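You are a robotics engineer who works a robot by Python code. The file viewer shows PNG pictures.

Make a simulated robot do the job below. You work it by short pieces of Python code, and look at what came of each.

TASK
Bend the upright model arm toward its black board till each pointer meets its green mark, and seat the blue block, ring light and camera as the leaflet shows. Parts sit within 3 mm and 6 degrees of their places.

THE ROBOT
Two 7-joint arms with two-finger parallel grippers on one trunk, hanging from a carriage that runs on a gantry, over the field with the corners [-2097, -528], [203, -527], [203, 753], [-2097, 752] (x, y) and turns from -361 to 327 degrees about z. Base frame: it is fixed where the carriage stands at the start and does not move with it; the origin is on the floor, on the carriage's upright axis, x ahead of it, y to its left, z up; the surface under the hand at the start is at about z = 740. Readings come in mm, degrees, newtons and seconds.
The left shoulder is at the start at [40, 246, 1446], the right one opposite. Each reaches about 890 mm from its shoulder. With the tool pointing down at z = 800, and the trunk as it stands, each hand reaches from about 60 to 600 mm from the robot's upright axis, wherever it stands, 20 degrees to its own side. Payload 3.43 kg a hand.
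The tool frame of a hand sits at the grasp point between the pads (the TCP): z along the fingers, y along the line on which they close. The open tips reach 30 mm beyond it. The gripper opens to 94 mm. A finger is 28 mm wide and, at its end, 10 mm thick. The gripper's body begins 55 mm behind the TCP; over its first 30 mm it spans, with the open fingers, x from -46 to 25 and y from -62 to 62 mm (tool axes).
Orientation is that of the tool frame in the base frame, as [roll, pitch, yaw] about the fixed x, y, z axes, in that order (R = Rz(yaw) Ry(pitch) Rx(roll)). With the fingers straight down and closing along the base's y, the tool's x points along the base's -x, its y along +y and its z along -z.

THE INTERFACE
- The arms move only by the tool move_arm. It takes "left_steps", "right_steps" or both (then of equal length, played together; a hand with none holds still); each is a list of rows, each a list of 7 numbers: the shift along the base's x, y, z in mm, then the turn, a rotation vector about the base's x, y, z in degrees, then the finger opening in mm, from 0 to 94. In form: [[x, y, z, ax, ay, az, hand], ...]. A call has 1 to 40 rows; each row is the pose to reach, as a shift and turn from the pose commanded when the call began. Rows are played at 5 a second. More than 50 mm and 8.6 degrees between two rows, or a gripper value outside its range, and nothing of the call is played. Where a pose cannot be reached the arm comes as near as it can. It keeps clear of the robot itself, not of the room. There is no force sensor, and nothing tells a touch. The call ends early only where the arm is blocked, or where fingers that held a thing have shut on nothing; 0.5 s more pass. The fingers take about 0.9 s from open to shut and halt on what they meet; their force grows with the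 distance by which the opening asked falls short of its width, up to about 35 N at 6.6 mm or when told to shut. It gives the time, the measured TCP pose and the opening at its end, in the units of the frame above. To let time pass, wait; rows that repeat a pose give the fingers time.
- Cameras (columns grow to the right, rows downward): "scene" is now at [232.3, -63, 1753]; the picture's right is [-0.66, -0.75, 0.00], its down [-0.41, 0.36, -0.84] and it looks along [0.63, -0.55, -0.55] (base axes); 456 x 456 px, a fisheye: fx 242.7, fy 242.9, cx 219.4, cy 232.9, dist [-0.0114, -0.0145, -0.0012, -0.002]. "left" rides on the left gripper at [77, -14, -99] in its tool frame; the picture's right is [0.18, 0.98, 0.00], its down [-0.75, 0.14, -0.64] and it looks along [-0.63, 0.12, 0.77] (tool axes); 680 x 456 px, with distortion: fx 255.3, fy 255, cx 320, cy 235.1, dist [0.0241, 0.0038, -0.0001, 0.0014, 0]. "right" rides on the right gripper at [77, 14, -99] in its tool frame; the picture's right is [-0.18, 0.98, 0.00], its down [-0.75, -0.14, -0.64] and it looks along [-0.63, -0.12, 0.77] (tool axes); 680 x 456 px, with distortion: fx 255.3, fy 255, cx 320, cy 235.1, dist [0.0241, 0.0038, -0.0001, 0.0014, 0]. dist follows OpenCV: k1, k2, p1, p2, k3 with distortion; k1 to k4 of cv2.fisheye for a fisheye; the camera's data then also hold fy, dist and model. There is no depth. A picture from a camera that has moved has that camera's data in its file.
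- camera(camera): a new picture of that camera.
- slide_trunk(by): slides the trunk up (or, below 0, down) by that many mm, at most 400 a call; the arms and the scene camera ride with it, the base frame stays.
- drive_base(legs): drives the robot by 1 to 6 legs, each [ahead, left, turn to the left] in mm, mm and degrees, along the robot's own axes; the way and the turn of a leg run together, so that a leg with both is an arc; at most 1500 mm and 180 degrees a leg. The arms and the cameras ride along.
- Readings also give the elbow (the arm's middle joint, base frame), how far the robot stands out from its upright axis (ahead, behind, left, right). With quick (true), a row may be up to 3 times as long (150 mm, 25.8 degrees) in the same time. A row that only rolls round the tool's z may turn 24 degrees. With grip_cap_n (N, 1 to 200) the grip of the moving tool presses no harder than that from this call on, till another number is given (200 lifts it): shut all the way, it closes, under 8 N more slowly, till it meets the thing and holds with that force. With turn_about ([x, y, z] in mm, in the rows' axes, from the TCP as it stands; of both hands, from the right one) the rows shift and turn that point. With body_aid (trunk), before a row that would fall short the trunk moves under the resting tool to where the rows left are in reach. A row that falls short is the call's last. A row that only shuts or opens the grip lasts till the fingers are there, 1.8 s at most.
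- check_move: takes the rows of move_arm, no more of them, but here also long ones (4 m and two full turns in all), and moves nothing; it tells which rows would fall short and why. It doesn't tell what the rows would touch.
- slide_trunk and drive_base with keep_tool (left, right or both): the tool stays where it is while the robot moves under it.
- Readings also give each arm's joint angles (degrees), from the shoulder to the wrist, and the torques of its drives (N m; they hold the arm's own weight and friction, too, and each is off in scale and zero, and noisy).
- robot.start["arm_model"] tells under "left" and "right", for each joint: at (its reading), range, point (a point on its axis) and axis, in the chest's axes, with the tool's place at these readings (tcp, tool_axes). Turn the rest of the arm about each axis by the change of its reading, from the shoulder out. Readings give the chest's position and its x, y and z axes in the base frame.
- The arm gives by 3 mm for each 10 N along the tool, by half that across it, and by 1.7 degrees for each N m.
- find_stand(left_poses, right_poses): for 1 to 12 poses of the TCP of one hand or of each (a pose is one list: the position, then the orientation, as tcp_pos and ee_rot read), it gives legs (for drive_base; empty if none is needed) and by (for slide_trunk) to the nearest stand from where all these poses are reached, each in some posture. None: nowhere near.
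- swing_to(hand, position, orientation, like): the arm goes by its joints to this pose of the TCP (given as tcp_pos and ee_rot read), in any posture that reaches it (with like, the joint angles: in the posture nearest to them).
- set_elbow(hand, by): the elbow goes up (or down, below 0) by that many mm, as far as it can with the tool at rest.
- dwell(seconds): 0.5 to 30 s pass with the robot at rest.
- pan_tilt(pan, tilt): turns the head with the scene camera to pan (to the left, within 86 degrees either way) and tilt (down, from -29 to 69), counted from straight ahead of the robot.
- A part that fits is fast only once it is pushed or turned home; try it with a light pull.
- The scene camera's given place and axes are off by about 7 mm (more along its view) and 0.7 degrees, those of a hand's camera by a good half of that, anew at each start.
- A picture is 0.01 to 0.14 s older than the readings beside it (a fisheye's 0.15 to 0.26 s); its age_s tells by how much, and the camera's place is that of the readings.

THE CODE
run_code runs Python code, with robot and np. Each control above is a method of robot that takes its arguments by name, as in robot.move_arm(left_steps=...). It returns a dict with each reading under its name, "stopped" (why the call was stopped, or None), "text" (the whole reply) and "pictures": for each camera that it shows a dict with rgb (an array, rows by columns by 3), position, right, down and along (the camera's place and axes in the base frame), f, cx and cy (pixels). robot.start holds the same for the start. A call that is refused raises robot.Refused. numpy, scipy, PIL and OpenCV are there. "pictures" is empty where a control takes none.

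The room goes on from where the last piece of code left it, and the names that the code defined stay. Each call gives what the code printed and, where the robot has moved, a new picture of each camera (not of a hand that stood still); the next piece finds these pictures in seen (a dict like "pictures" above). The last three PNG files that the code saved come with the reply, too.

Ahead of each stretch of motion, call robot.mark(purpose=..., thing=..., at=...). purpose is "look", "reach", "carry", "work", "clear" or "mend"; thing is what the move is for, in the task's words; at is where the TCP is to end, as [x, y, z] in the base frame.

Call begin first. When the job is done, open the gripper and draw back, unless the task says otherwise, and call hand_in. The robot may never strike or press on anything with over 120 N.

Request:
begin()

```text
The code runs in /workdir/runs/start0.
time_s: 0.0
left_tcp_pos: [388.6, -52.0, 1060.5]
left_ee_rot: [179.9, 0.0, 179.9]
left_grip_width: 94.2
left_joint angles: [13.7, -7.5, -43.7, 99.7, 9.8, -115.1, 35.1]
left_joint torques: [11.35, -9.69, 0.55, 8.3, 0.01, -0.14, -0.06]
left_elbow: [143.4, 180.2, 1125.7]
right_tcp_pos: [384.7, -513.1, 1039.9]
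right_ee_rot: [-179.9, 0.0, 180.0]
right_grip_width: 94.0
right_joint angles: [21.4, 72.4, -30.1, 93.3, -83.3, -16.8, 100.0]
right_joint torques: [11.66, 16.44, 8.56, 3.03, -0.09, 0.03, -0.16]
right_elbow: [109.3, -562.3, 1344.4]
trunk travel left (down, up): [-599.0, 182.0]
robot x, y, heading: [-2.4, -0.2, -0.3]
stands out: [442.0, 94.0, 310.0, 634.0]
chest position: [0.0, 0.5, 1446.5]
chest axes: [[1.0, 0.0, 0.0], [0.0, 1.0, 0.0], [0.0, 0.0, 1.0]]
head pan, tilt: [-41.1, 33.0]
at 0 s; pictures: scene, right, left
```

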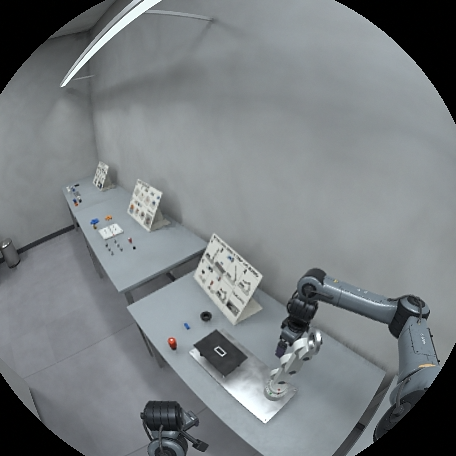

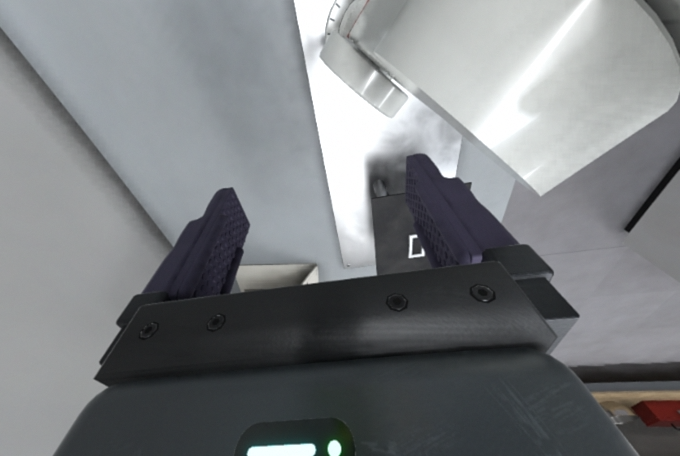

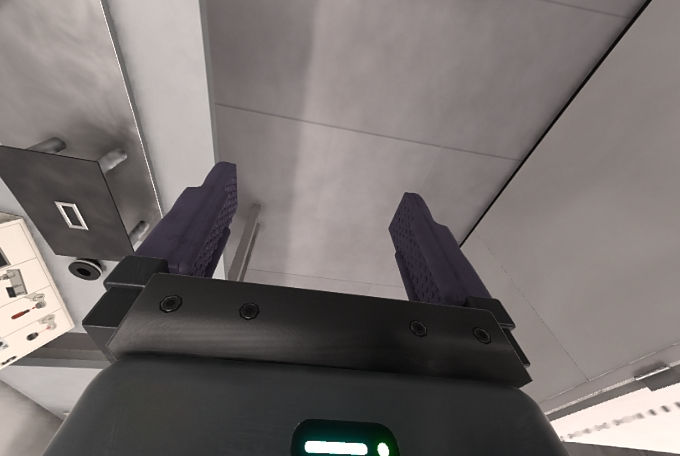

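```python
import cv2, json
from PIL import Image
print(robot.start.keys())
print(robot.start['text'])
print(json.dumps(robot.start['arm_model'],default=str)[:4000])
for k,p in robot.start['pictures'].items():
    print(k,{a:b for a,b in p.items() if a!='rgb'})
def crop(p,box,s,name):
    im=Image.fromarray(p['rgb']).crop(box)
    im=im.resize((int(im.width*s),int(im.height*s)),Image.BICUBIC); im.save(name)
crop(robot.start['pictures']['scene'],(120,210,400,450),4,'a.png')
print([m for m in dir(robot) if not m.startswith('_')])
```

```text
dict_keys(['stopped', 'text', 'time_s', 'left_tcp_pos', 'left_ee_rot', 'left_grip_width', 'left_joint angles', 'left_joint torques', 'left_elbow', 'right_tcp_pos', 'right_ee_rot', 'right_grip_width', 'right_joint angles', 'right_joint torques', 'right_elbow', 'trunk travel left (down, up)', 'robot x, y, heading', 'stands out', 'chest position', 'chest axes', 'head pan, tilt', 'pictures', 'arm_model'])
time_s: 0.0
left_tcp_pos: [388.6, -52.0, 1060.5]
left_ee_rot: [179.9, 0.0, 179.9]
left_grip_width: 94.2
left_joint angles: [13.7, -7.5, -43.7, 99.7, 9.8, -115.1, 35.1]
left_joint torques: [11.35, -9.69, 0.55, 8.3, 0.01, -0.14, -0.06]
left_elbow: [143.4, 180.2, 1125.7]
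right_tcp_pos: [384.7, -513.1, 1039.9]
right_ee_rot: [-179.9, 0.0, 180.0]
right_grip_width: 94.0
right_joint angles: [21.4, 72.4, -30.1, 93.3, -83.3, -16.8, 100.0]
right_joint torques: [11.66, 16.44, 8.56, 3.03, -0.09, 0.03, -0.16]
right_elbow: [109.3, -562.3, 1344.4]
trunk travel left (down, up): [-599.0, 182.0]
robot x, y, heading: [-2.4, -0.2, -0.3]
stands out: [442.0, 94.0, 310.0, 634.0]
chest position: [0.0, 0.5, 1446.5]
chest axes: [[1.0, 0.0, 0.0], [0.0, 1.0, 0.0], [0.0, 0.0, 1.0]]
head pan, tilt: [-41.1, 33.0]
{"left": {"at": [13.71, -7.49, -43.69, 99.7, 9.81, -115.06, 35.14], "range": [[-66.0, 170.0], [-23.0, 147.0], [-147.0, 147.0], [2.0, 144.0], [-84.0, 84.0], [-115.0, 115.0], [-172.0, 172.0]], "point": [[40.0, 173.2, 0.0], [40.0, 246.2, 0.0], [63.9, 232.9, -97.9], [140.9, 180.6, -318.2], [330.6, -11.9, -228.4], [388.5, -52.6, -195.3], [388.5, -52.6, -250.3]], "axis": [[0.0, -1.0, 0.0], [0.9715, 0.0, 0.237], [-0.235, 0.1303, 0.9632], [-0.6934, -0.7169, -0.0721], [-0.3463, 0.2438, 0.9059], [-0.5756, -0.8178, 0.0001], [0.0001, 0.0, 1.0]], "slides": [false, false, false, false, false, false, false], "tcp": [388.5, -52.6, -385.3], "tool_axes": [[-1.0, -0.0001, 0.0001], [-0.0001, 1.0, 0.0], [-0.0001, 0.0, -1.0]]}, "right": {"at": [21.38, 72.42, -30.09, 93.33, -83.26, -16.82, 100.02], "range": [[-66.0, 170.0], [-23.0, 147.0], [-147.0, 147.0], [2.0, 144.0], [-84.0, 84.0], [-115.0, 115.0], [-172.0, 172.0]], "point": [[40.0, -173.2, 0.0], [40.0, -246.2, 0.0], [51.2, -343.1, -28.6], [108.0, -564.4, -99.3], [388.3, -535.4, -140.4], [384.3, -513.3, -215.2], [384.2, -513.3, -270.2]], "axis": [[0.0, -1.0, 0.0], [-0.9312, 0.0, -0.3645], [0.1101, -0.9533, -0.2813], [0.1661, -0.2614, 0.9508], [0.1668, -0.9429, -0.2884], [0.9847, 0.1744, -0.0007], [-0.0005, -0.0011, -1.0]], "slides":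 [false, false, false, false, false, false, false], "tcp": [384.2, -513.5, -405.2], "tool_axes": [[-1.0, -0.0005, 0.0005], [-0.0005, 1.0, -0.0011], [-0.0005, -0.0011, -1.0]]}}
scene {'position': array([ 232.3,  -63. , 1753. ]), 'right': array([-0.6571, -0.7538,  0.    ]), 'down': array([-0.4108,  0.3581, -0.8385]), 'along': array([ 0.632 , -0.5509, -0.545 ]), 'f': 242.7, 'cx': 219.4, 'cy': 232.9, 'fy': 242.9, 'dist': array([-0.0114, -0.0145, -0.0012, -0.002 ]), 'model': 'fisheye', 'age_s': 0.241}
right {'position': array([ 307.2, -499.8, 1139.4]), 'right': array([ 0.1824,  0.9832, -0.0011]), 'down': array([ 0.7546, -0.1393,  0.6413]), 'along': array([ 0.6304, -0.1179, -0.7673]), 'f': 255.3, 'cx': 320.0, 'cy': 235.1, 'fy': 255.0, 'dist': array([ 0.0241,  0.0038, -0.0001,  0.0014,  0.    ]), 'model': 'radial', 'age_s': 0.044}
left {'position': array([ 311.7,  -67.4, 1158.9]), 'right': array([-0.1846,  0.9828,  0.0015]), 'down': array([0.7538, 0.1405, 0.6419]), 'along': array([ 0.6306,  0.1196, -0.7668]), 'f': 255.3, 'cx': 320.0, 'cy': 235.1, 'fy': 255.0, 'dist': array([ 0.0241,  0.0038, -0.0001,  0.0014,  0.    ]), 'model': 'radial', 'age_s': 0.018}
['Refused', 'start']
at 0 s; pictures: a.png
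```

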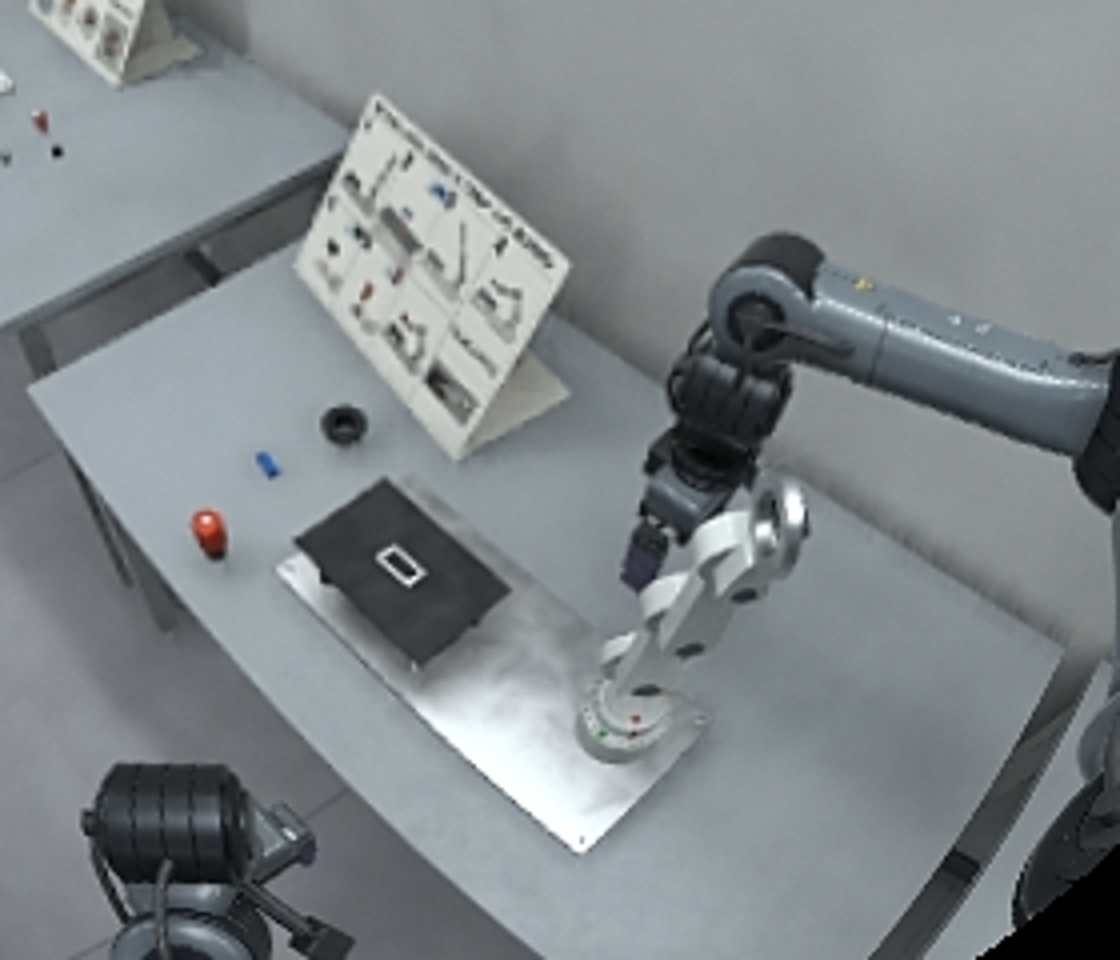

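```python
from scipy.spatial.transform import Rotation as Rot
np.set_printoptions(precision=1,suppress=True,linewidth=160)
def Kof(p): return np.array([[p['f'],0,p['cx']],[0,p.get('fy',p['f']),p['cy']],[0,0,1.]])
def Rof(p):
    R=np.array([p['right'],p['down'],p['along']],float).T
    u,s,vt=np.linalg.svd(R); return u@vt
def ray(p,uv):
    pt=np.array([[uv]],float)
    if p['model']=='fisheye': n=cv2.fisheye.undistortPoints(pt,Kof(p),np.array(p['dist'],float))[0,0]
    else: n=cv2.undistortPoints(pt,Kof(p),np.array(p['dist'],float))[0,0]
    d=Rof(p)@np.array([n[0],n[1],1.]); return np.array(p['position'],float),d/np.linalg.norm(d)
def onz(p,uv,z):
    o,d=ray(p,uv); return o+d*(z-o[2])/d[2]
def onplane(p,uv,pt,n):
    o,d=ray(p,uv); return o+d*np.dot(np.array(pt)-o,n)/np.dot(d,n)
def proj(p,X):
    X=np.atleast_2d(np.array(X,float)); c=(X-p['position'])@Rof(p)
    if p['model']=='fisheye': r=cv2.fisheye.projectPoints(c.reshape(-1,1,3),np.zeros(3),np.zeros(3),Kof(p),np.array(p['dist'],float))[0]
    else: r=cv2.projectPoints(c.reshape(-1,1,3),np.zeros(3),np.zeros(3),Kof(p),np.array(p['dist'],float))[0]
    return r.reshape(-1,2)
def tri(obs):
    A=np.zeros((3,3));b=np.zeros(3);rs=[]
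    for p,uv in obs:
        o,d=ray(p,uv);M=np.eye(3)-np.outer(d,d);A+=M;b+=M@o;rs.append((o,M))
    X=np.linalg.solve(A,b); return X,[round(float(np.linalg.norm(M@(X-o))),1) for o,M in rs]
from PIL import ImageDraw
def crop(p,box,s,name,grid=True,pts=None,gain=1.0,gamma=1.0):
    a=p['rgb']
    if gain!=1 or gamma!=1: a=np.clip(255*gain*(a/255.)**gamma,0,255).astype(np.uint8)
    im=Image.fromarray(a).crop(box)
    im=im.resize((int(im.width*s),int(im.height*s)),Image.BICUBIC)
    d=ImageDraw.Draw(im)
    if grid:
        st=10 if (box[2]-box[0])<=160 else (20 if (box[2]-box[0])<=360 else 50)
        for x in range((box[0]//st+1)*st,box[2],st):
            X=(x+.5-box[0])*s; d.line([X,0,X,8],fill=(255,255,0)); d.text((X+2,8),str(x),fill=(255,255,0))
        for y in range((box[1]//st+1)*st,box[3],st):
            Y=(y+.5-box[1])*s; d.line([0,Y,8,Y],fill=(255,255,0)); d.text((10,Y-5),str(y),fill=(255,255,0))
    if pts is not None:
        for u,v in pts:
            X=(u+.5-box[0])*s;Y=(v+.5-box[1])*s; d.ellipse([X-1.5,Y-1.5,X+1.5,Y+1.5],fill=(255,0,255))
    im.save(name)
S0=robot.start['pictures']['scene'];L0=robot.start['pictures']['left'];R0=robot.start['pictures']['right']
def c4(x,y): return (120+x/4-.5,210+y/4-.5)
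for n,uv,z in [('camera',(210,545),750),('blue',(267,465),745),('ring',(343,425),750),('base',(632,725),770),('plate1',(278,570),745),('plate2',(583,852),745),('plate3',(714,716),745),('leaf1',(297,266),740),('leaf2',(458,460),740),('leaf3',(570,393),740),('table1',(28,388),740),('table2',(1062,652),740),('board',(402,565),780)]:
    print(n,onz(S0,c4(*uv),z))
print(tri([(S0,c4(402,565)),(L0,(71,215))]))
print(tri([(S0,c4(343,425)),(L0,(86,269))]))
crop(S0,(240,310,340,420),9,'a.png')
crop(S0,(185,225,275,330),9,'b.png')
crop(L0,(0,100,200,380),4,'c.png')
```

```text
camera [ 812.8 -275.5  750. ]
blue [ 870.7 -400.4  745. ]
ring [ 857.5 -512.   750. ]
base [ 327.7 -460.2  770. ]
plate1 [ 738.6 -319.6  745. ]
plate2 [ 263.9 -327.4  745. ]
plate3 [ 269.2 -537.8  745. ]
leaf1 [1147.1 -653.3  740. ]
leaf2 [ 724.9 -589.4  740. ]
leaf3 [ 703.2 -776.1  740. ]
table1 [1181.6 -207.3  740. ]
table2 [ -59.5 -876.4  740. ]
board [ 638.4 -420.5  780. ]
(array([ 618. , -404.5,  825.9]), [1.5, 1.5])
(array([ 858.5, -517.8,  743.4]), [4.3, 4.3])
at 0 s; pictures: a.png, b.png, c.png
```

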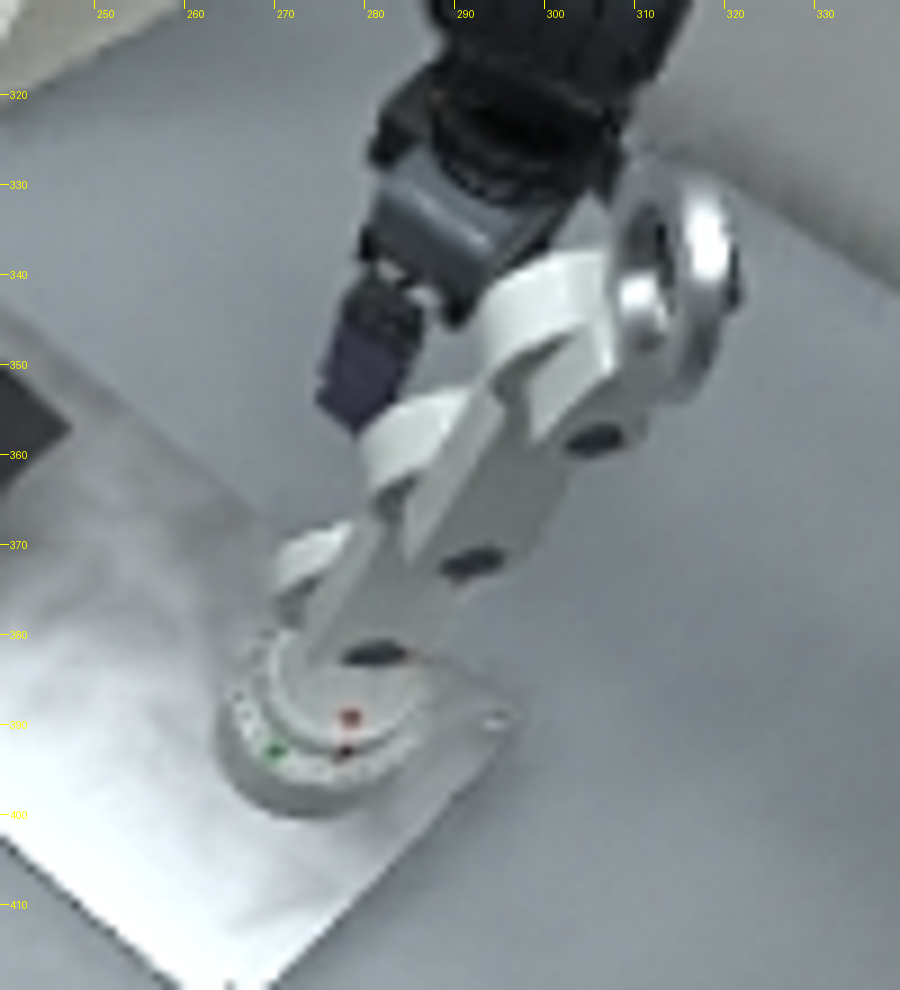

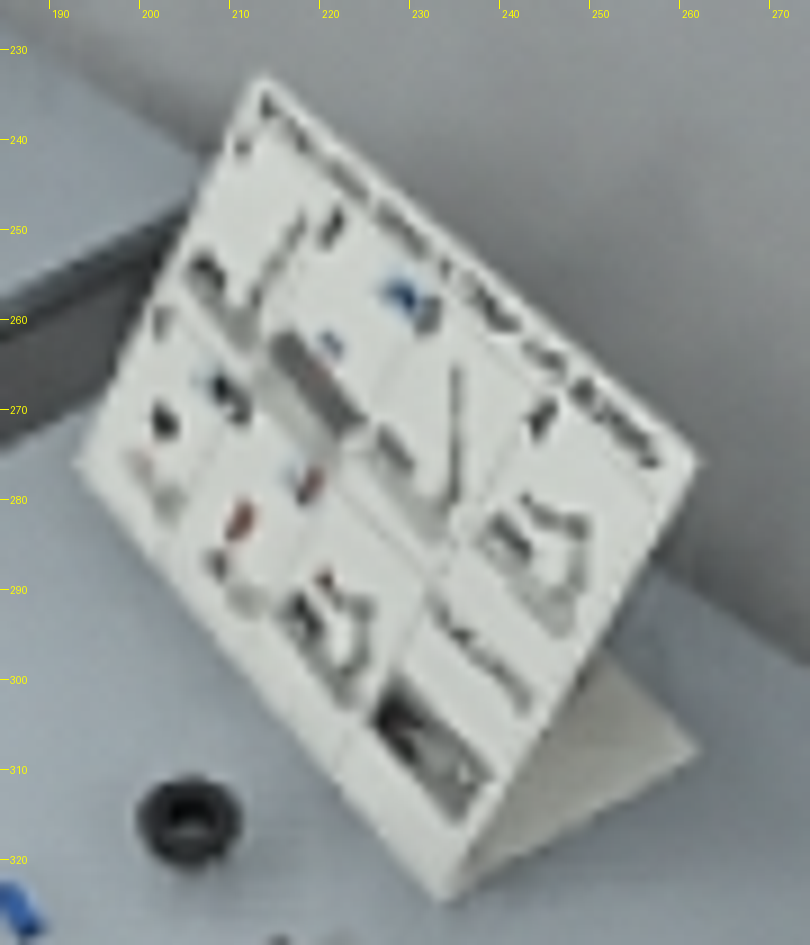

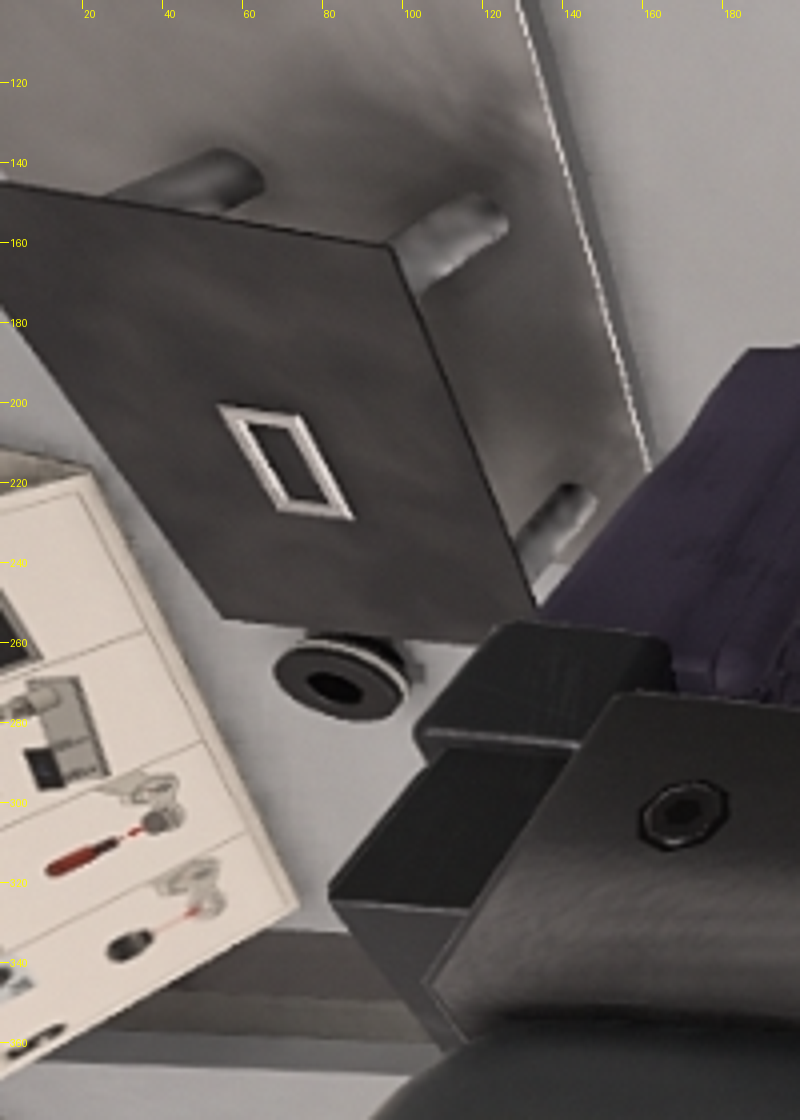

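```python
crop(R0,(280,0,680,280),3,'a.png',gamma=2)
b=onz(S0,(275.5,387),775); print(b)
pts=proj(S0,[[b[0],b[1],z] for z in range(750,1351,50)]);print(pts)
crop(S0,(240,310,340,420),9,'b.png',pts=pts)
print(proj(R0,[[b[0],b[1],z] for z in range(750,1101,50)]))
print(proj(S0,[robot.start['right_tcp_pos']]))
```

```text
[ 345.4 -465.8  775. ]
[[274.4 389. ]
 [276.7 385. ]
 [279.1 380.6]
 [281.8 375.7]
 [284.7 370.4]
 [287.8 364.5]
 [291.2 357.9]
 [294.9 350.5]
 [298.9 342.2]
 [303.3 332.9]
 [308.1 322.3]
 [313.2 310.3]
 [318.8 296.7]]
[[353.4  52.1]
 [357.8  56.8]
 [363.7  62.8]
 [371.8  71.2]
 [383.6  83.3]
 [402.5 102.7]
 [438.  138.6]
 [529.6 229.1]]
[[290.3 343.8]]
at 0 s; pictures: a.png, b.png
```

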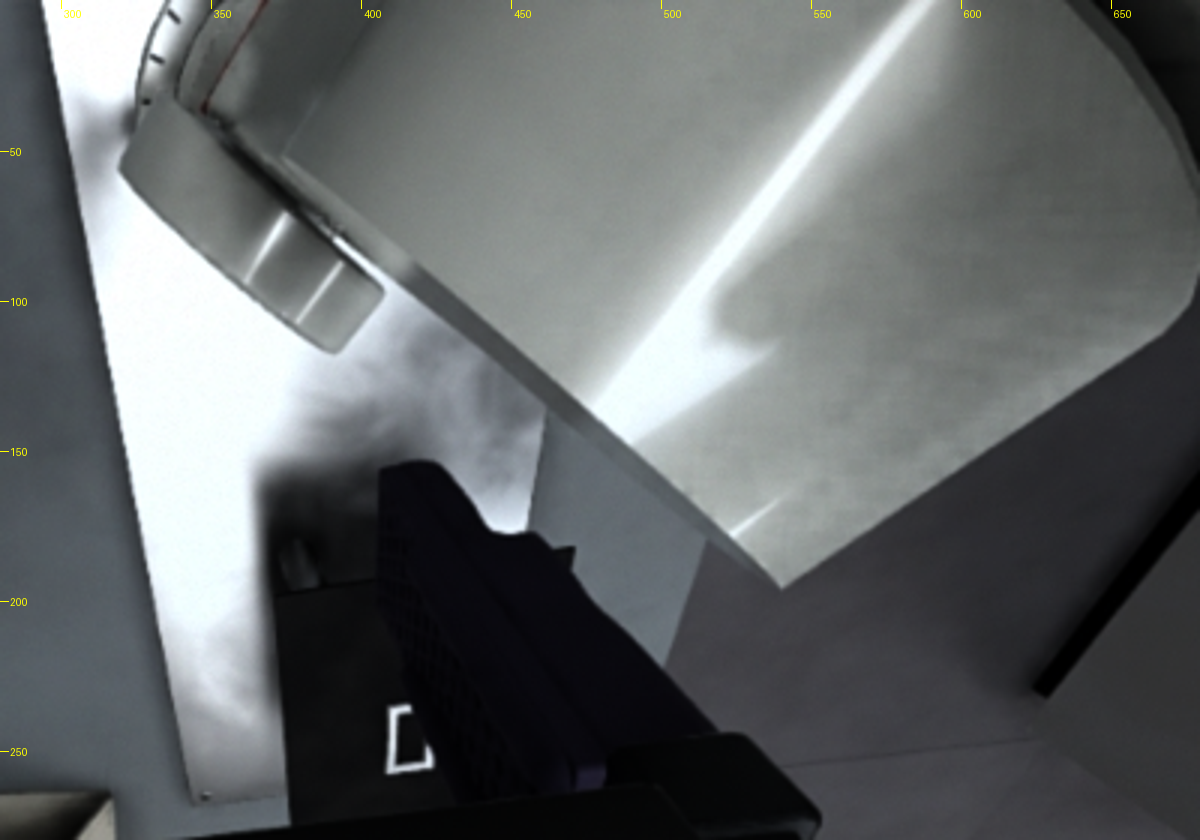

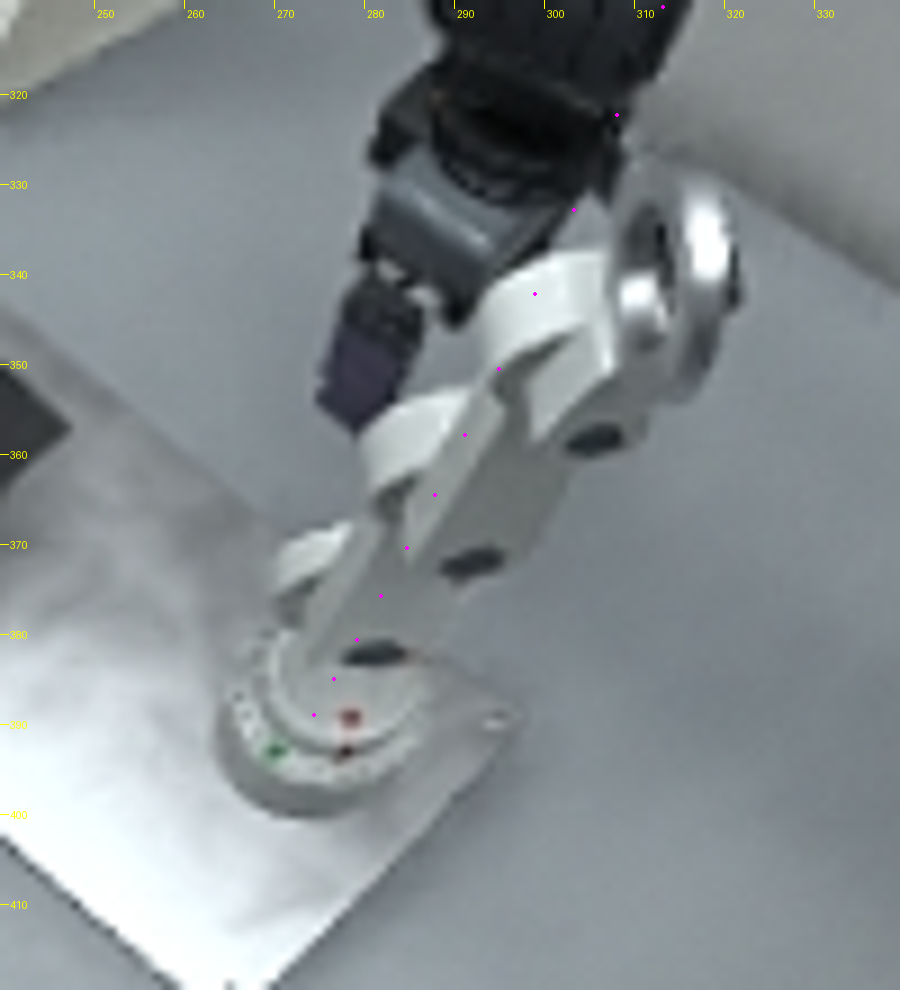

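```python
from scipy.spatial.transform import Slerp, RotationSpline
from scipy.interpolate import CubicSpline, PchipInterpolator
from scipy.optimize import least_squares
ST=dict(robot.start)
def U(v): v=np.array(v,float); return v/np.linalg.norm(v)
def Rz(a): return Rot.from_euler('z',a,degrees=True).as_matrix()
def RV(ax,a): return Rot.from_rotvec(U(ax)*np.radians(a)).as_matrix()
def eul(R): return Rot.from_matrix(R).as_euler('xyz',degrees=True)
def meas(h,s=None):
    s=s or ST
    return np.array(s[h+'_tcp_pos'],float),Rot.from_euler('xyz',s[h+'_ee_rot'],degrees=True).as_matrix()
CMD={h:meas(h) for h in('left','right')}; GR={'left':94,'right':94}
RD=np.diag([-1.,1,-1])
def tool(az,tilt,roll=0):
    # az: bearing toward which the hand leans / the camera looks; tilt from straight down; roll about tool z
    return Rz(az)@RV([0,1,0],-tilt)@RD@Rz(roll)
def ang(Ra,Rb): return np.degrees(np.linalg.norm(Rot.from_matrix(Rb@Ra.T).as_rotvec()))
def torows(h,poses,grips):
    p0,R0_=CMD[h]
    return [[*map(float,p-p0),*map(float,np.degrees(Rot.from_matrix(R@R0_.T).as_rotvec())),float(g)] for (p,R),g in zip(poses,grips)]
def path(h,wps,v=40,w=7.5,n=None,start=None):
    P=[start or CMD[h]]+[(np.array(p,float),R) for p,R in wps]
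    seg=[max(np.linalg.norm(b[0]-a[0])/v,ang(a[1],b[1])/w,1e-3) for a,b in zip(P,P[1:])]
    t=np.r_[0,np.cumsum(seg)]
    fp=PchipInterpolator(t,np.array([p for p,R in P])); fr=Slerp(t,Rot.from_matrix([R for p,R in P]))
    def samp(n):
        e=min(3,n/2.); k=np.arange(n)+.5
        sp=np.minimum(1,np.minimum(k,n-k)/e); s=np.cumsum(sp)/sp.sum()*t[-1]; s=np.clip(s,0,t[-1])
        return [(fp(x),fr(x).as_matrix()) for x in s]
    if n: return samp(n)
    for n in range(2,200):
        o=samp(n); q=[P[0]]+o
        if all(np.linalg.norm(b[0]-a[0])<=v*1.1 and ang(a[1],b[1])<=w*1.1 for a,b in zip(q,q[1:])): return o
def upd(r):
    global ST
    ST.update({k:v for k,v in r.items() if k!='pictures'})
def rep(r,hs=('left','right')):
    print('stopped:',r['stopped'],'t',r['time_s'],'robot',r.get('robot x, y, heading'),'chest',r.get('chest position'))
    for h in hs:
        p,R=meas(h,r); print(h,p,r[h+'_ee_rot'],'grip',r[h+'_grip_width'],'| off',p-CMD[h][0],np.degrees(Rot.from_matrix(R@CMD[h][1].T).as_rotvec()),'\n  q',r[h+'_joint angles'],'tq',r[h+'_joint torques'],'elbow',r[h+'_elbow'])
def play(moves,check=False,**kw):
    # moves: {hand:(poses,grips)}
    a={}
    for h,(poses,g) in moves.items():
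        if g is None: g=GR[h]
        if np.isscalar(g): g=[g]*len(poses)
        a[h+'_steps']=torows(h,poses,g)
    if check:
        r=robot.check_move(**a); print(r['text']); return r
    r=robot.move_arm(**a,**kw); upd(r)
    for h,(poses,g) in moves.items():
        CMD[h]=poses[-1] if not r['stopped'] else meas(h); GR[h]=a[h+'_steps'][-1][6]
    rep(r,tuple(moves))
    if r['stopped']: print(r['text'])
    return r
def go(h,wps,g=None,v=40,w=7.5,check=False,**kw): return play({h:(path(h,wps,v,w),g)},check,**kw)
def resync(r):
    upd(r)
    for h in CMD: CMD[h]=meas(h)
    rep(r)
AM=robot.start['arm_model']
def fk(h,q,chest=None,head=0):
    m=AM[h];R=np.eye(3);t=np.zeros(3);pts=[]
    for i in range(7):
        a=np.array(m['axis'][i]);p=np.array(m['point'][i]);Ri=RV(a,q[i]-m['at'][i])
        pts.append(R@p+t); t=R@(p-Ri@p)+t; R=R@Ri
    P=R@np.array(m['tcp'])+t; T=R@np.array(m['tool_axes']).T
    if chest is not None:
        C=Rz(head);P=C@P+chest;T=C@T;pts=[C@x+chest for x in pts]
    return P,T,np.array(pts)
def campose(h,p,R):
    s=1 if h=='left' else -1
    src=robot.start['pictures'][h];p0,R0_=meas(h,robot.start)
    d=dict(src);M=R@R0_.T
    d['position']=p+M@(src['position']-p0)
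    for k in('right','down','along'): d[k]=M@src[k]
    return d
A=(np.array([420,-200,1040.]),tool(-100,62))
c=campose('left',*A);print(c['position'],c['along'])
print(proj(c,[[330,-445,z] for z in(745,900,1100,1250)]+[[618,-405,826]]))
go('left',[A],check=True)
```

```text
[ 426.2  -76.2 1018.3] [-0.1 -1.   0.2]
[[304.9 -60.6]
 [287.2  85.3]
 [268.7 230.9]
 [256.9 321.3]
 [561.6  28.7]]
left hand would fall short: row 5, 6, 7, 8, 9, 10, 11, 12, 13, 14, 15, 16, 17 (row 5: the arm would meet the robot's body; short by 10.0 mm and 8.0 degrees; another posture of the arm reaches the last pose; with body_aid the robot looks for a place from which the rows are in reach)
at 0 s; pictures: scene
```

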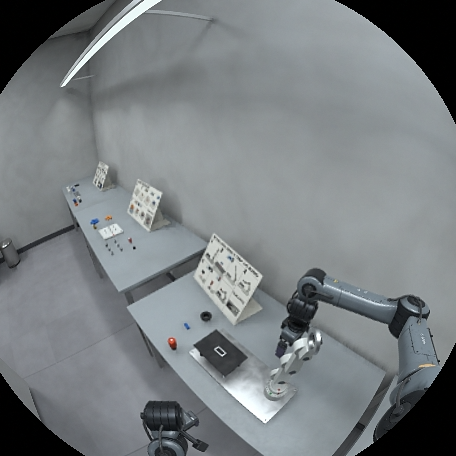

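```python
robot.mark(purpose="look",thing="the room beside the table",at=ST['right_tcp_pos'])
r=robot.pan_tilt(pan=-86,tilt=55); upd(r)
S1=r['pictures']['scene'] if r['pictures'] else robot.camera(camera='scene')['pictures']['scene']
print({a:b for a,b in S1.items() if a!='rgb'})
crop(S1,(0,0,456,456),2.4,'a.png')
c=proj(S1,[[330,-445,1000]])[0].astype(int)
crop(S1,(c[0]-50,c[1]-60,c[0]+50,c[1]+55),9,'b.png')
```

```text
{'position': array([ 165.3,  -76.5, 1719.3]), 'right': array([-1. , -0.1,  0. ]), 'down': array([-0.1,  0.8, -0.6]), 'along': array([ 0. , -0.6, -0.8]), 'f': 242.7, 'cx': 219.4, 'cy': 232.9, 'fy': 242.9, 'dist': array([-0., -0., -0., -0.]), 'model': 'fisheye', 'age_s': 0.261}
at 2 s; pictures: scene, a.png, b.png
```

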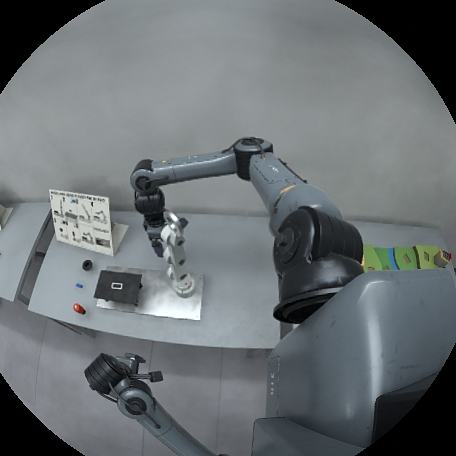

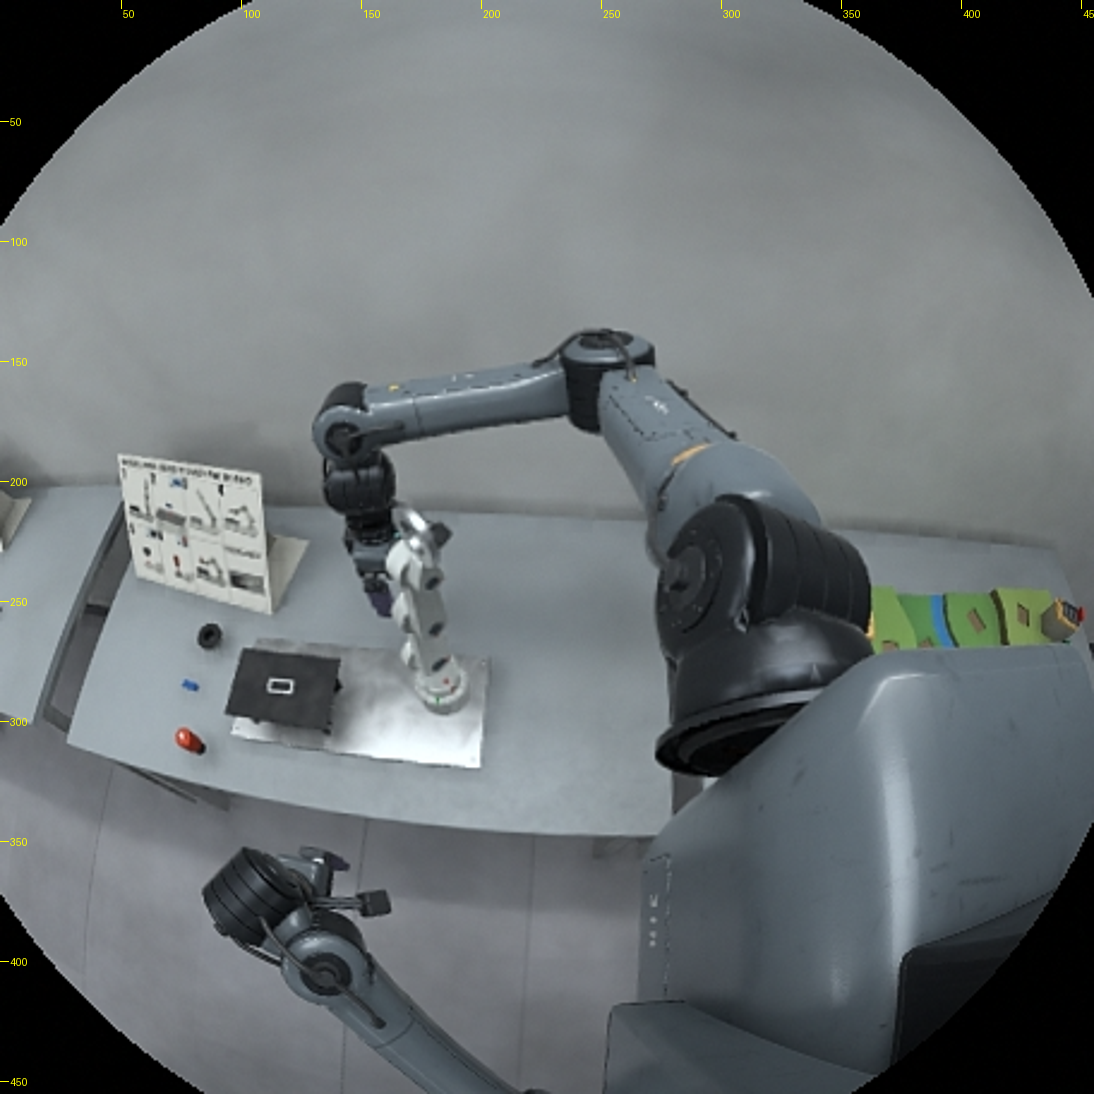

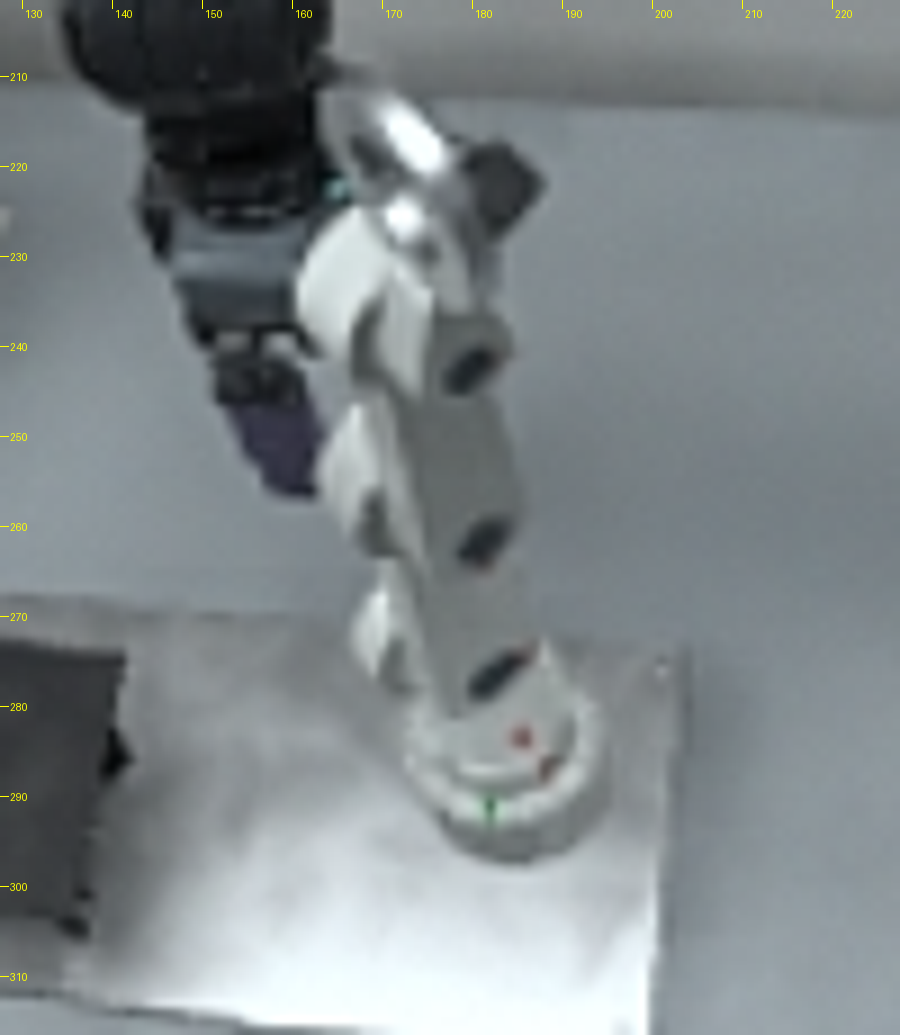

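```python
for n,a,b in [('j2',(280.9,382.2),(182.7,276.7)),('j3',(291.8,372),(181,261.8)),('j4',(305.6,358.3),(179.7,242.5)),('green',(270,393),(181.8,291.5)),('reddot',(278.4,389.2),(185.4,283.5)),('redptr',(277.8,393),(188.3,286.8)),('top',(318,336),(173,216))]:
    print(n,tri([(S0,a),(S1,b)]))
for uv in [(28,309),(279,347),(55,203),(270,215),(200,319),(204,274),(96,305)]: print(uv,onz(S1,uv,742))
crop(S1,(40,180,140,270),10,'a.png')
crop(S1,(60,250,150,325),10,'b.png')
```

```text
j2 (array([ 332.1, -451. ,  877.9]), [1.5, 1.5])
j3 (array([ 310.2, -423.9, 1052.3]), [1.1, 1.1])
j4 (array([ 292.8, -409.7, 1188.7]), [1.2, 1.2])
green (array([ 337.1, -409.2,  825.6]), [1.1, 1.1])
reddot (array([ 320.6, -429.5,  862.1]), [0.8, 0.8])
redptr (array([ 315.5, -435.1,  814.8]), [0.3, 0.3])
top (array([ 293.5, -409.4, 1298.7]), [0.7, 0.7])
(28, 309) [1173.  -206.3  742. ]
(279, 347) [ -63.7 -218.9  742. ]
(55, 203) [1318.  -922.5  742. ]
(270, 215) [ -45.2 -890.6  742. ]
(200, 319) [ 262.1 -323.8  742. ]
(204, 274) [ 265.5 -530.8  742. ]
(96, 305) [ 743.7 -320.5  742. ]
at 2 s; pictures: a.png, b.png
```

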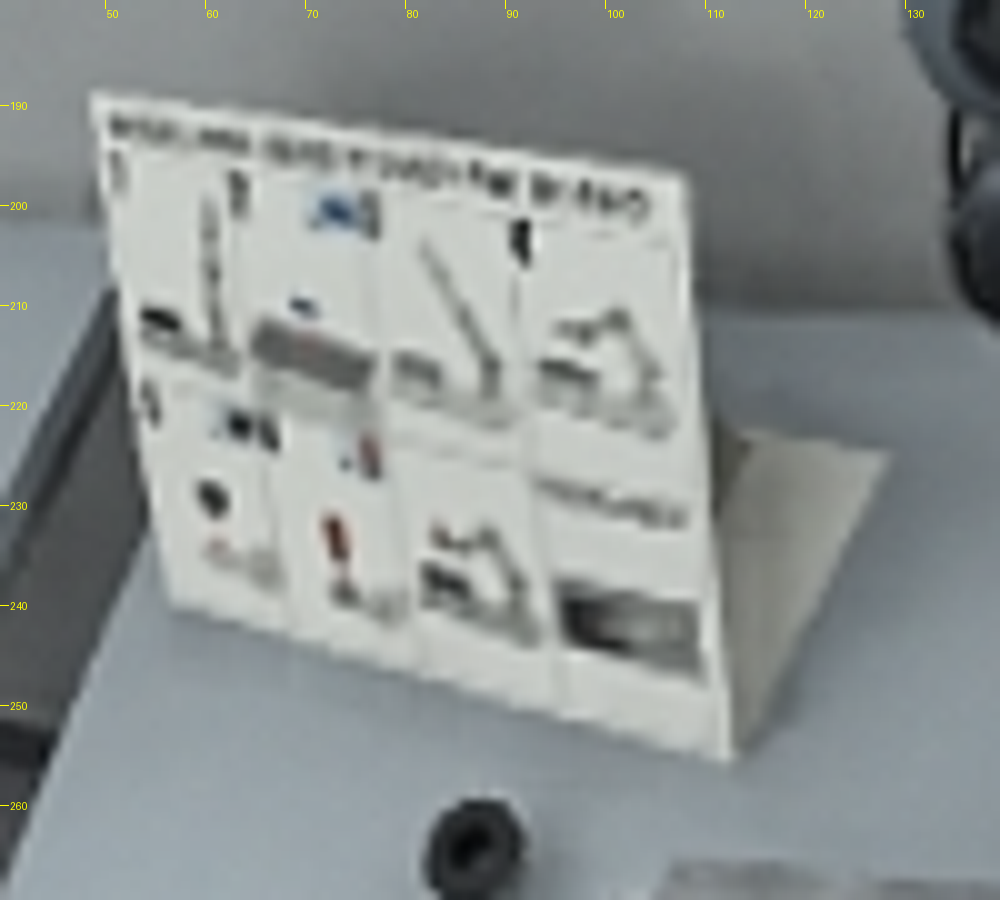

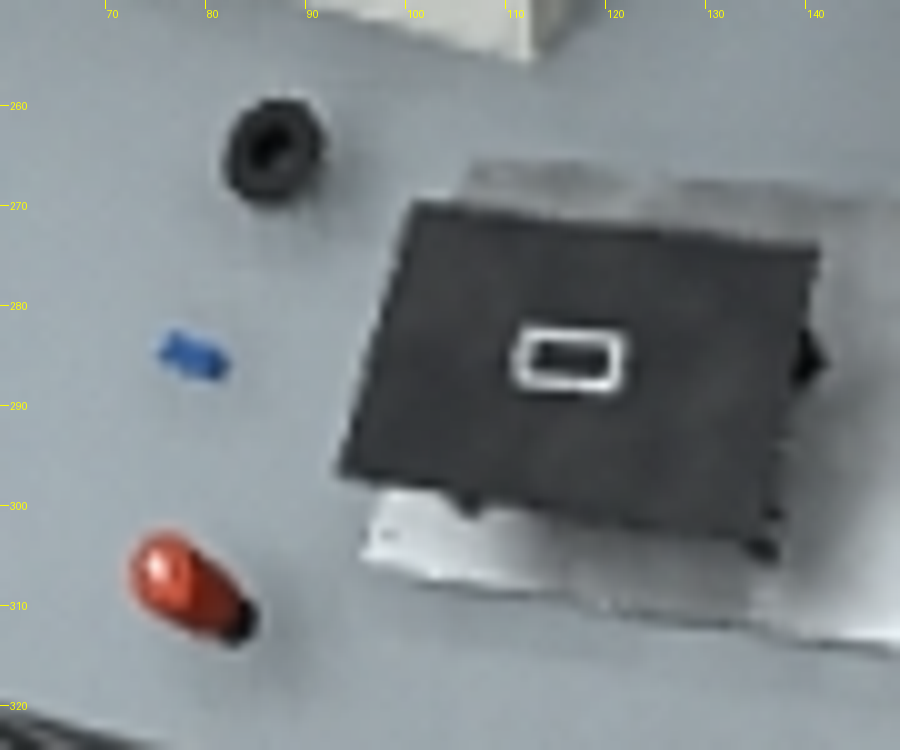

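```python
LA=(np.array([400,30,1030.]),tool(-10,88,-90))
RA=(np.array([385,-600,1100.]),tool(0,0))
go('left',[LA],check=True)
go('left',[(np.array([400,130,1030.]),tool(-10,88,90))],check=True)
go('right',[RA],check=True)
def tow(stand,p,R): return np.r_[stand[:2],0]+Rz(stand[2])@p, Rz(stand[2])@R
c=campose('left',*tow([200,150,-75],*LA));print(c['position'])
print(proj(c,[[325,-440,z] for z in(745,900,1100,1290)]+[[618,-405,826],[900,-650,900]]))
```

```text
every row is in reach
left hand would fall short: row 17, 18, 19 (row 17: joint 3, 6 at its end (1 is at the shoulder); short by 7.0 mm and 4.0 degrees; another posture of the arm reaches the last pose; with body_aid the robot looks for a place from which the rows are in reach)
every row is in reach
[ 247.4 -137.8 1048.8]
[[555.4 130.6]
 [433.1 107.5]
 [250.1  69.2]
 [ 21.5  14.5]
 [397.3 285.8]
 [324.3 268. ]]
at 2 s; pictures: scene
```

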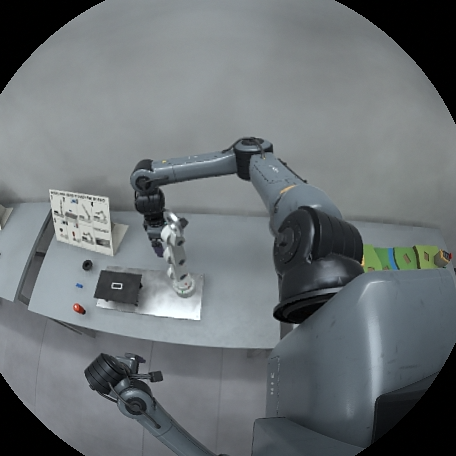

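```python
robot.mark(purpose="look",thing="model arm, its pointers and green marks",at=[332,-229,1030])
pl=path('left',[LA]); pr=path('right',[RA],n=len(pl))
r=play({'left':(pl,None),'right':(pr,None)})
R1=r['pictures'].get('right'); print(r['pictures'].keys())
```

```text
stopped: None t 5.4 robot [-2.4, -0.2, -0.3] chest [0.0, 0.4, 1446.3]
left [ 399.7   28.9 1029.5] [-91.9, -0.2, -100.0] grip 94.2 | off [-0.3 -1.1 -0.5] [-0.2 -0.1  0. ] 
  q [-30.9, -7.1, -24.5, 103.7, 8.6, 13.4, 74.3] tq [1.45, -6.51, -3.28, 8.97, -0.69, 0.79, -0.06] elbow [-110.0, 191.4, 1145.5]
right [ 384.8 -599.8 1100.3] [-179.9, 0.0, 180.0] grip 94.0 | off [-0.2  0.2  0.3] [-0.1  0.  -0. ] 
  q [38.2, 81.1, -43.9, 83.8, -83.9, -6.4, 89.3] tq [11.08, 16.18, 8.79, 1.88, -0.05, -0.02, -0.15] elbow [102.3, -578.5, 1400.7]
dict_keys([])
at 5 s; pictures: scene, right, left
```

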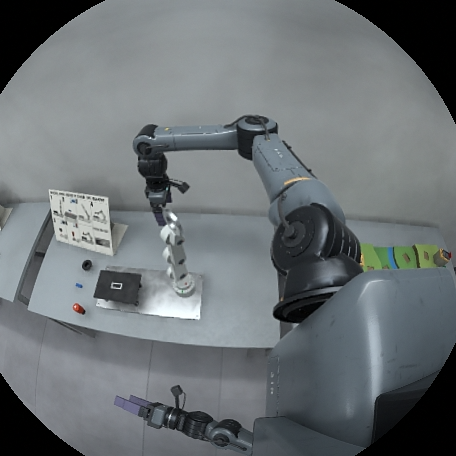

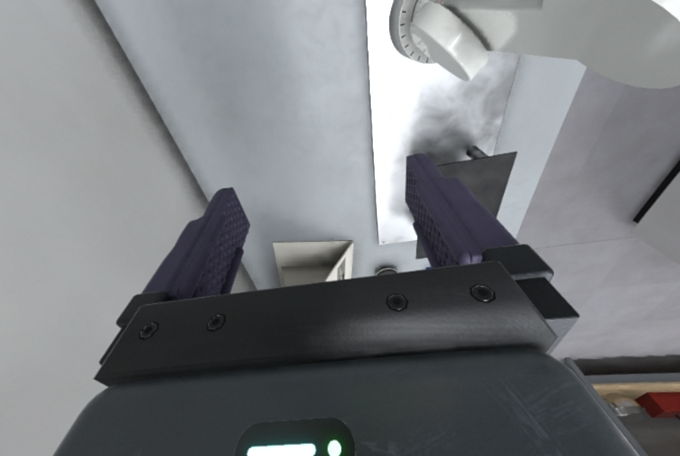

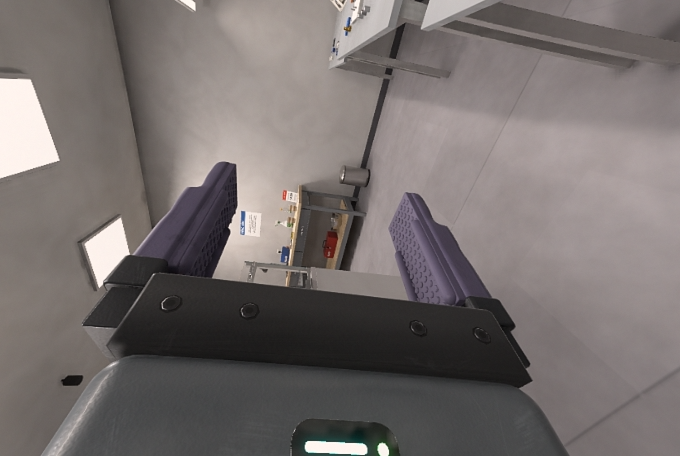

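```python
R1=seen['right']
r=robot.drive_base(legs=[[70,258,-75]]); resync(r)
r=robot.pan_tilt(pan=20,tilt=58); upd(r)
def cam(n): return robot.camera(camera=n)['pictures'][n]
def camavg(n,k=4):
    ps=[cam(n) for i in range(k)]; p=dict(ps[-1]); p['rgb']=np.mean([q['rgb'].astype(float) for q in ps],0).round().astype(np.uint8); return p
L2=camavg('left');S2=camavg('scene')
crop(L2,(0,0,340,200),4,'a.png');crop(L2,(320,20,660,320),4,'b.png')
```

```text
stopped: None t 9.1 robot [197.9, 149.3, -75.0] chest [196.6, 150.9, 1445.2]
left [ 329.6 -227.5 1028.9] [-91.9, -0.2, -174.9] grip 94.2 | off [0. 0. 0.] [0. 0. 0.] 
  q [-30.9, -7.1, -24.5, 103.7, 8.6, 13.3, 74.3] tq [0.91, -5.53, -3.48, 8.98, -0.64, 0.92, 0.02] elbow [354.3, 306.9, 1145.0]
right [-280.  -378.9 1099.8] [-179.8, 0.0, 105.4] grip 94.0 | off [0. 0. 0.] [0. 0. 0.] 
  q [38.2, 81.1, -43.9, 83.8, -84.0, -6.4, 89.3] tq [11.82, 15.36, 8.65, 1.63, -0.15, -0.02, -0.19] elbow [-331.6, -100.2, 1401.5]
at 11 s; pictures: scene, right, left, a.png, b.png
```

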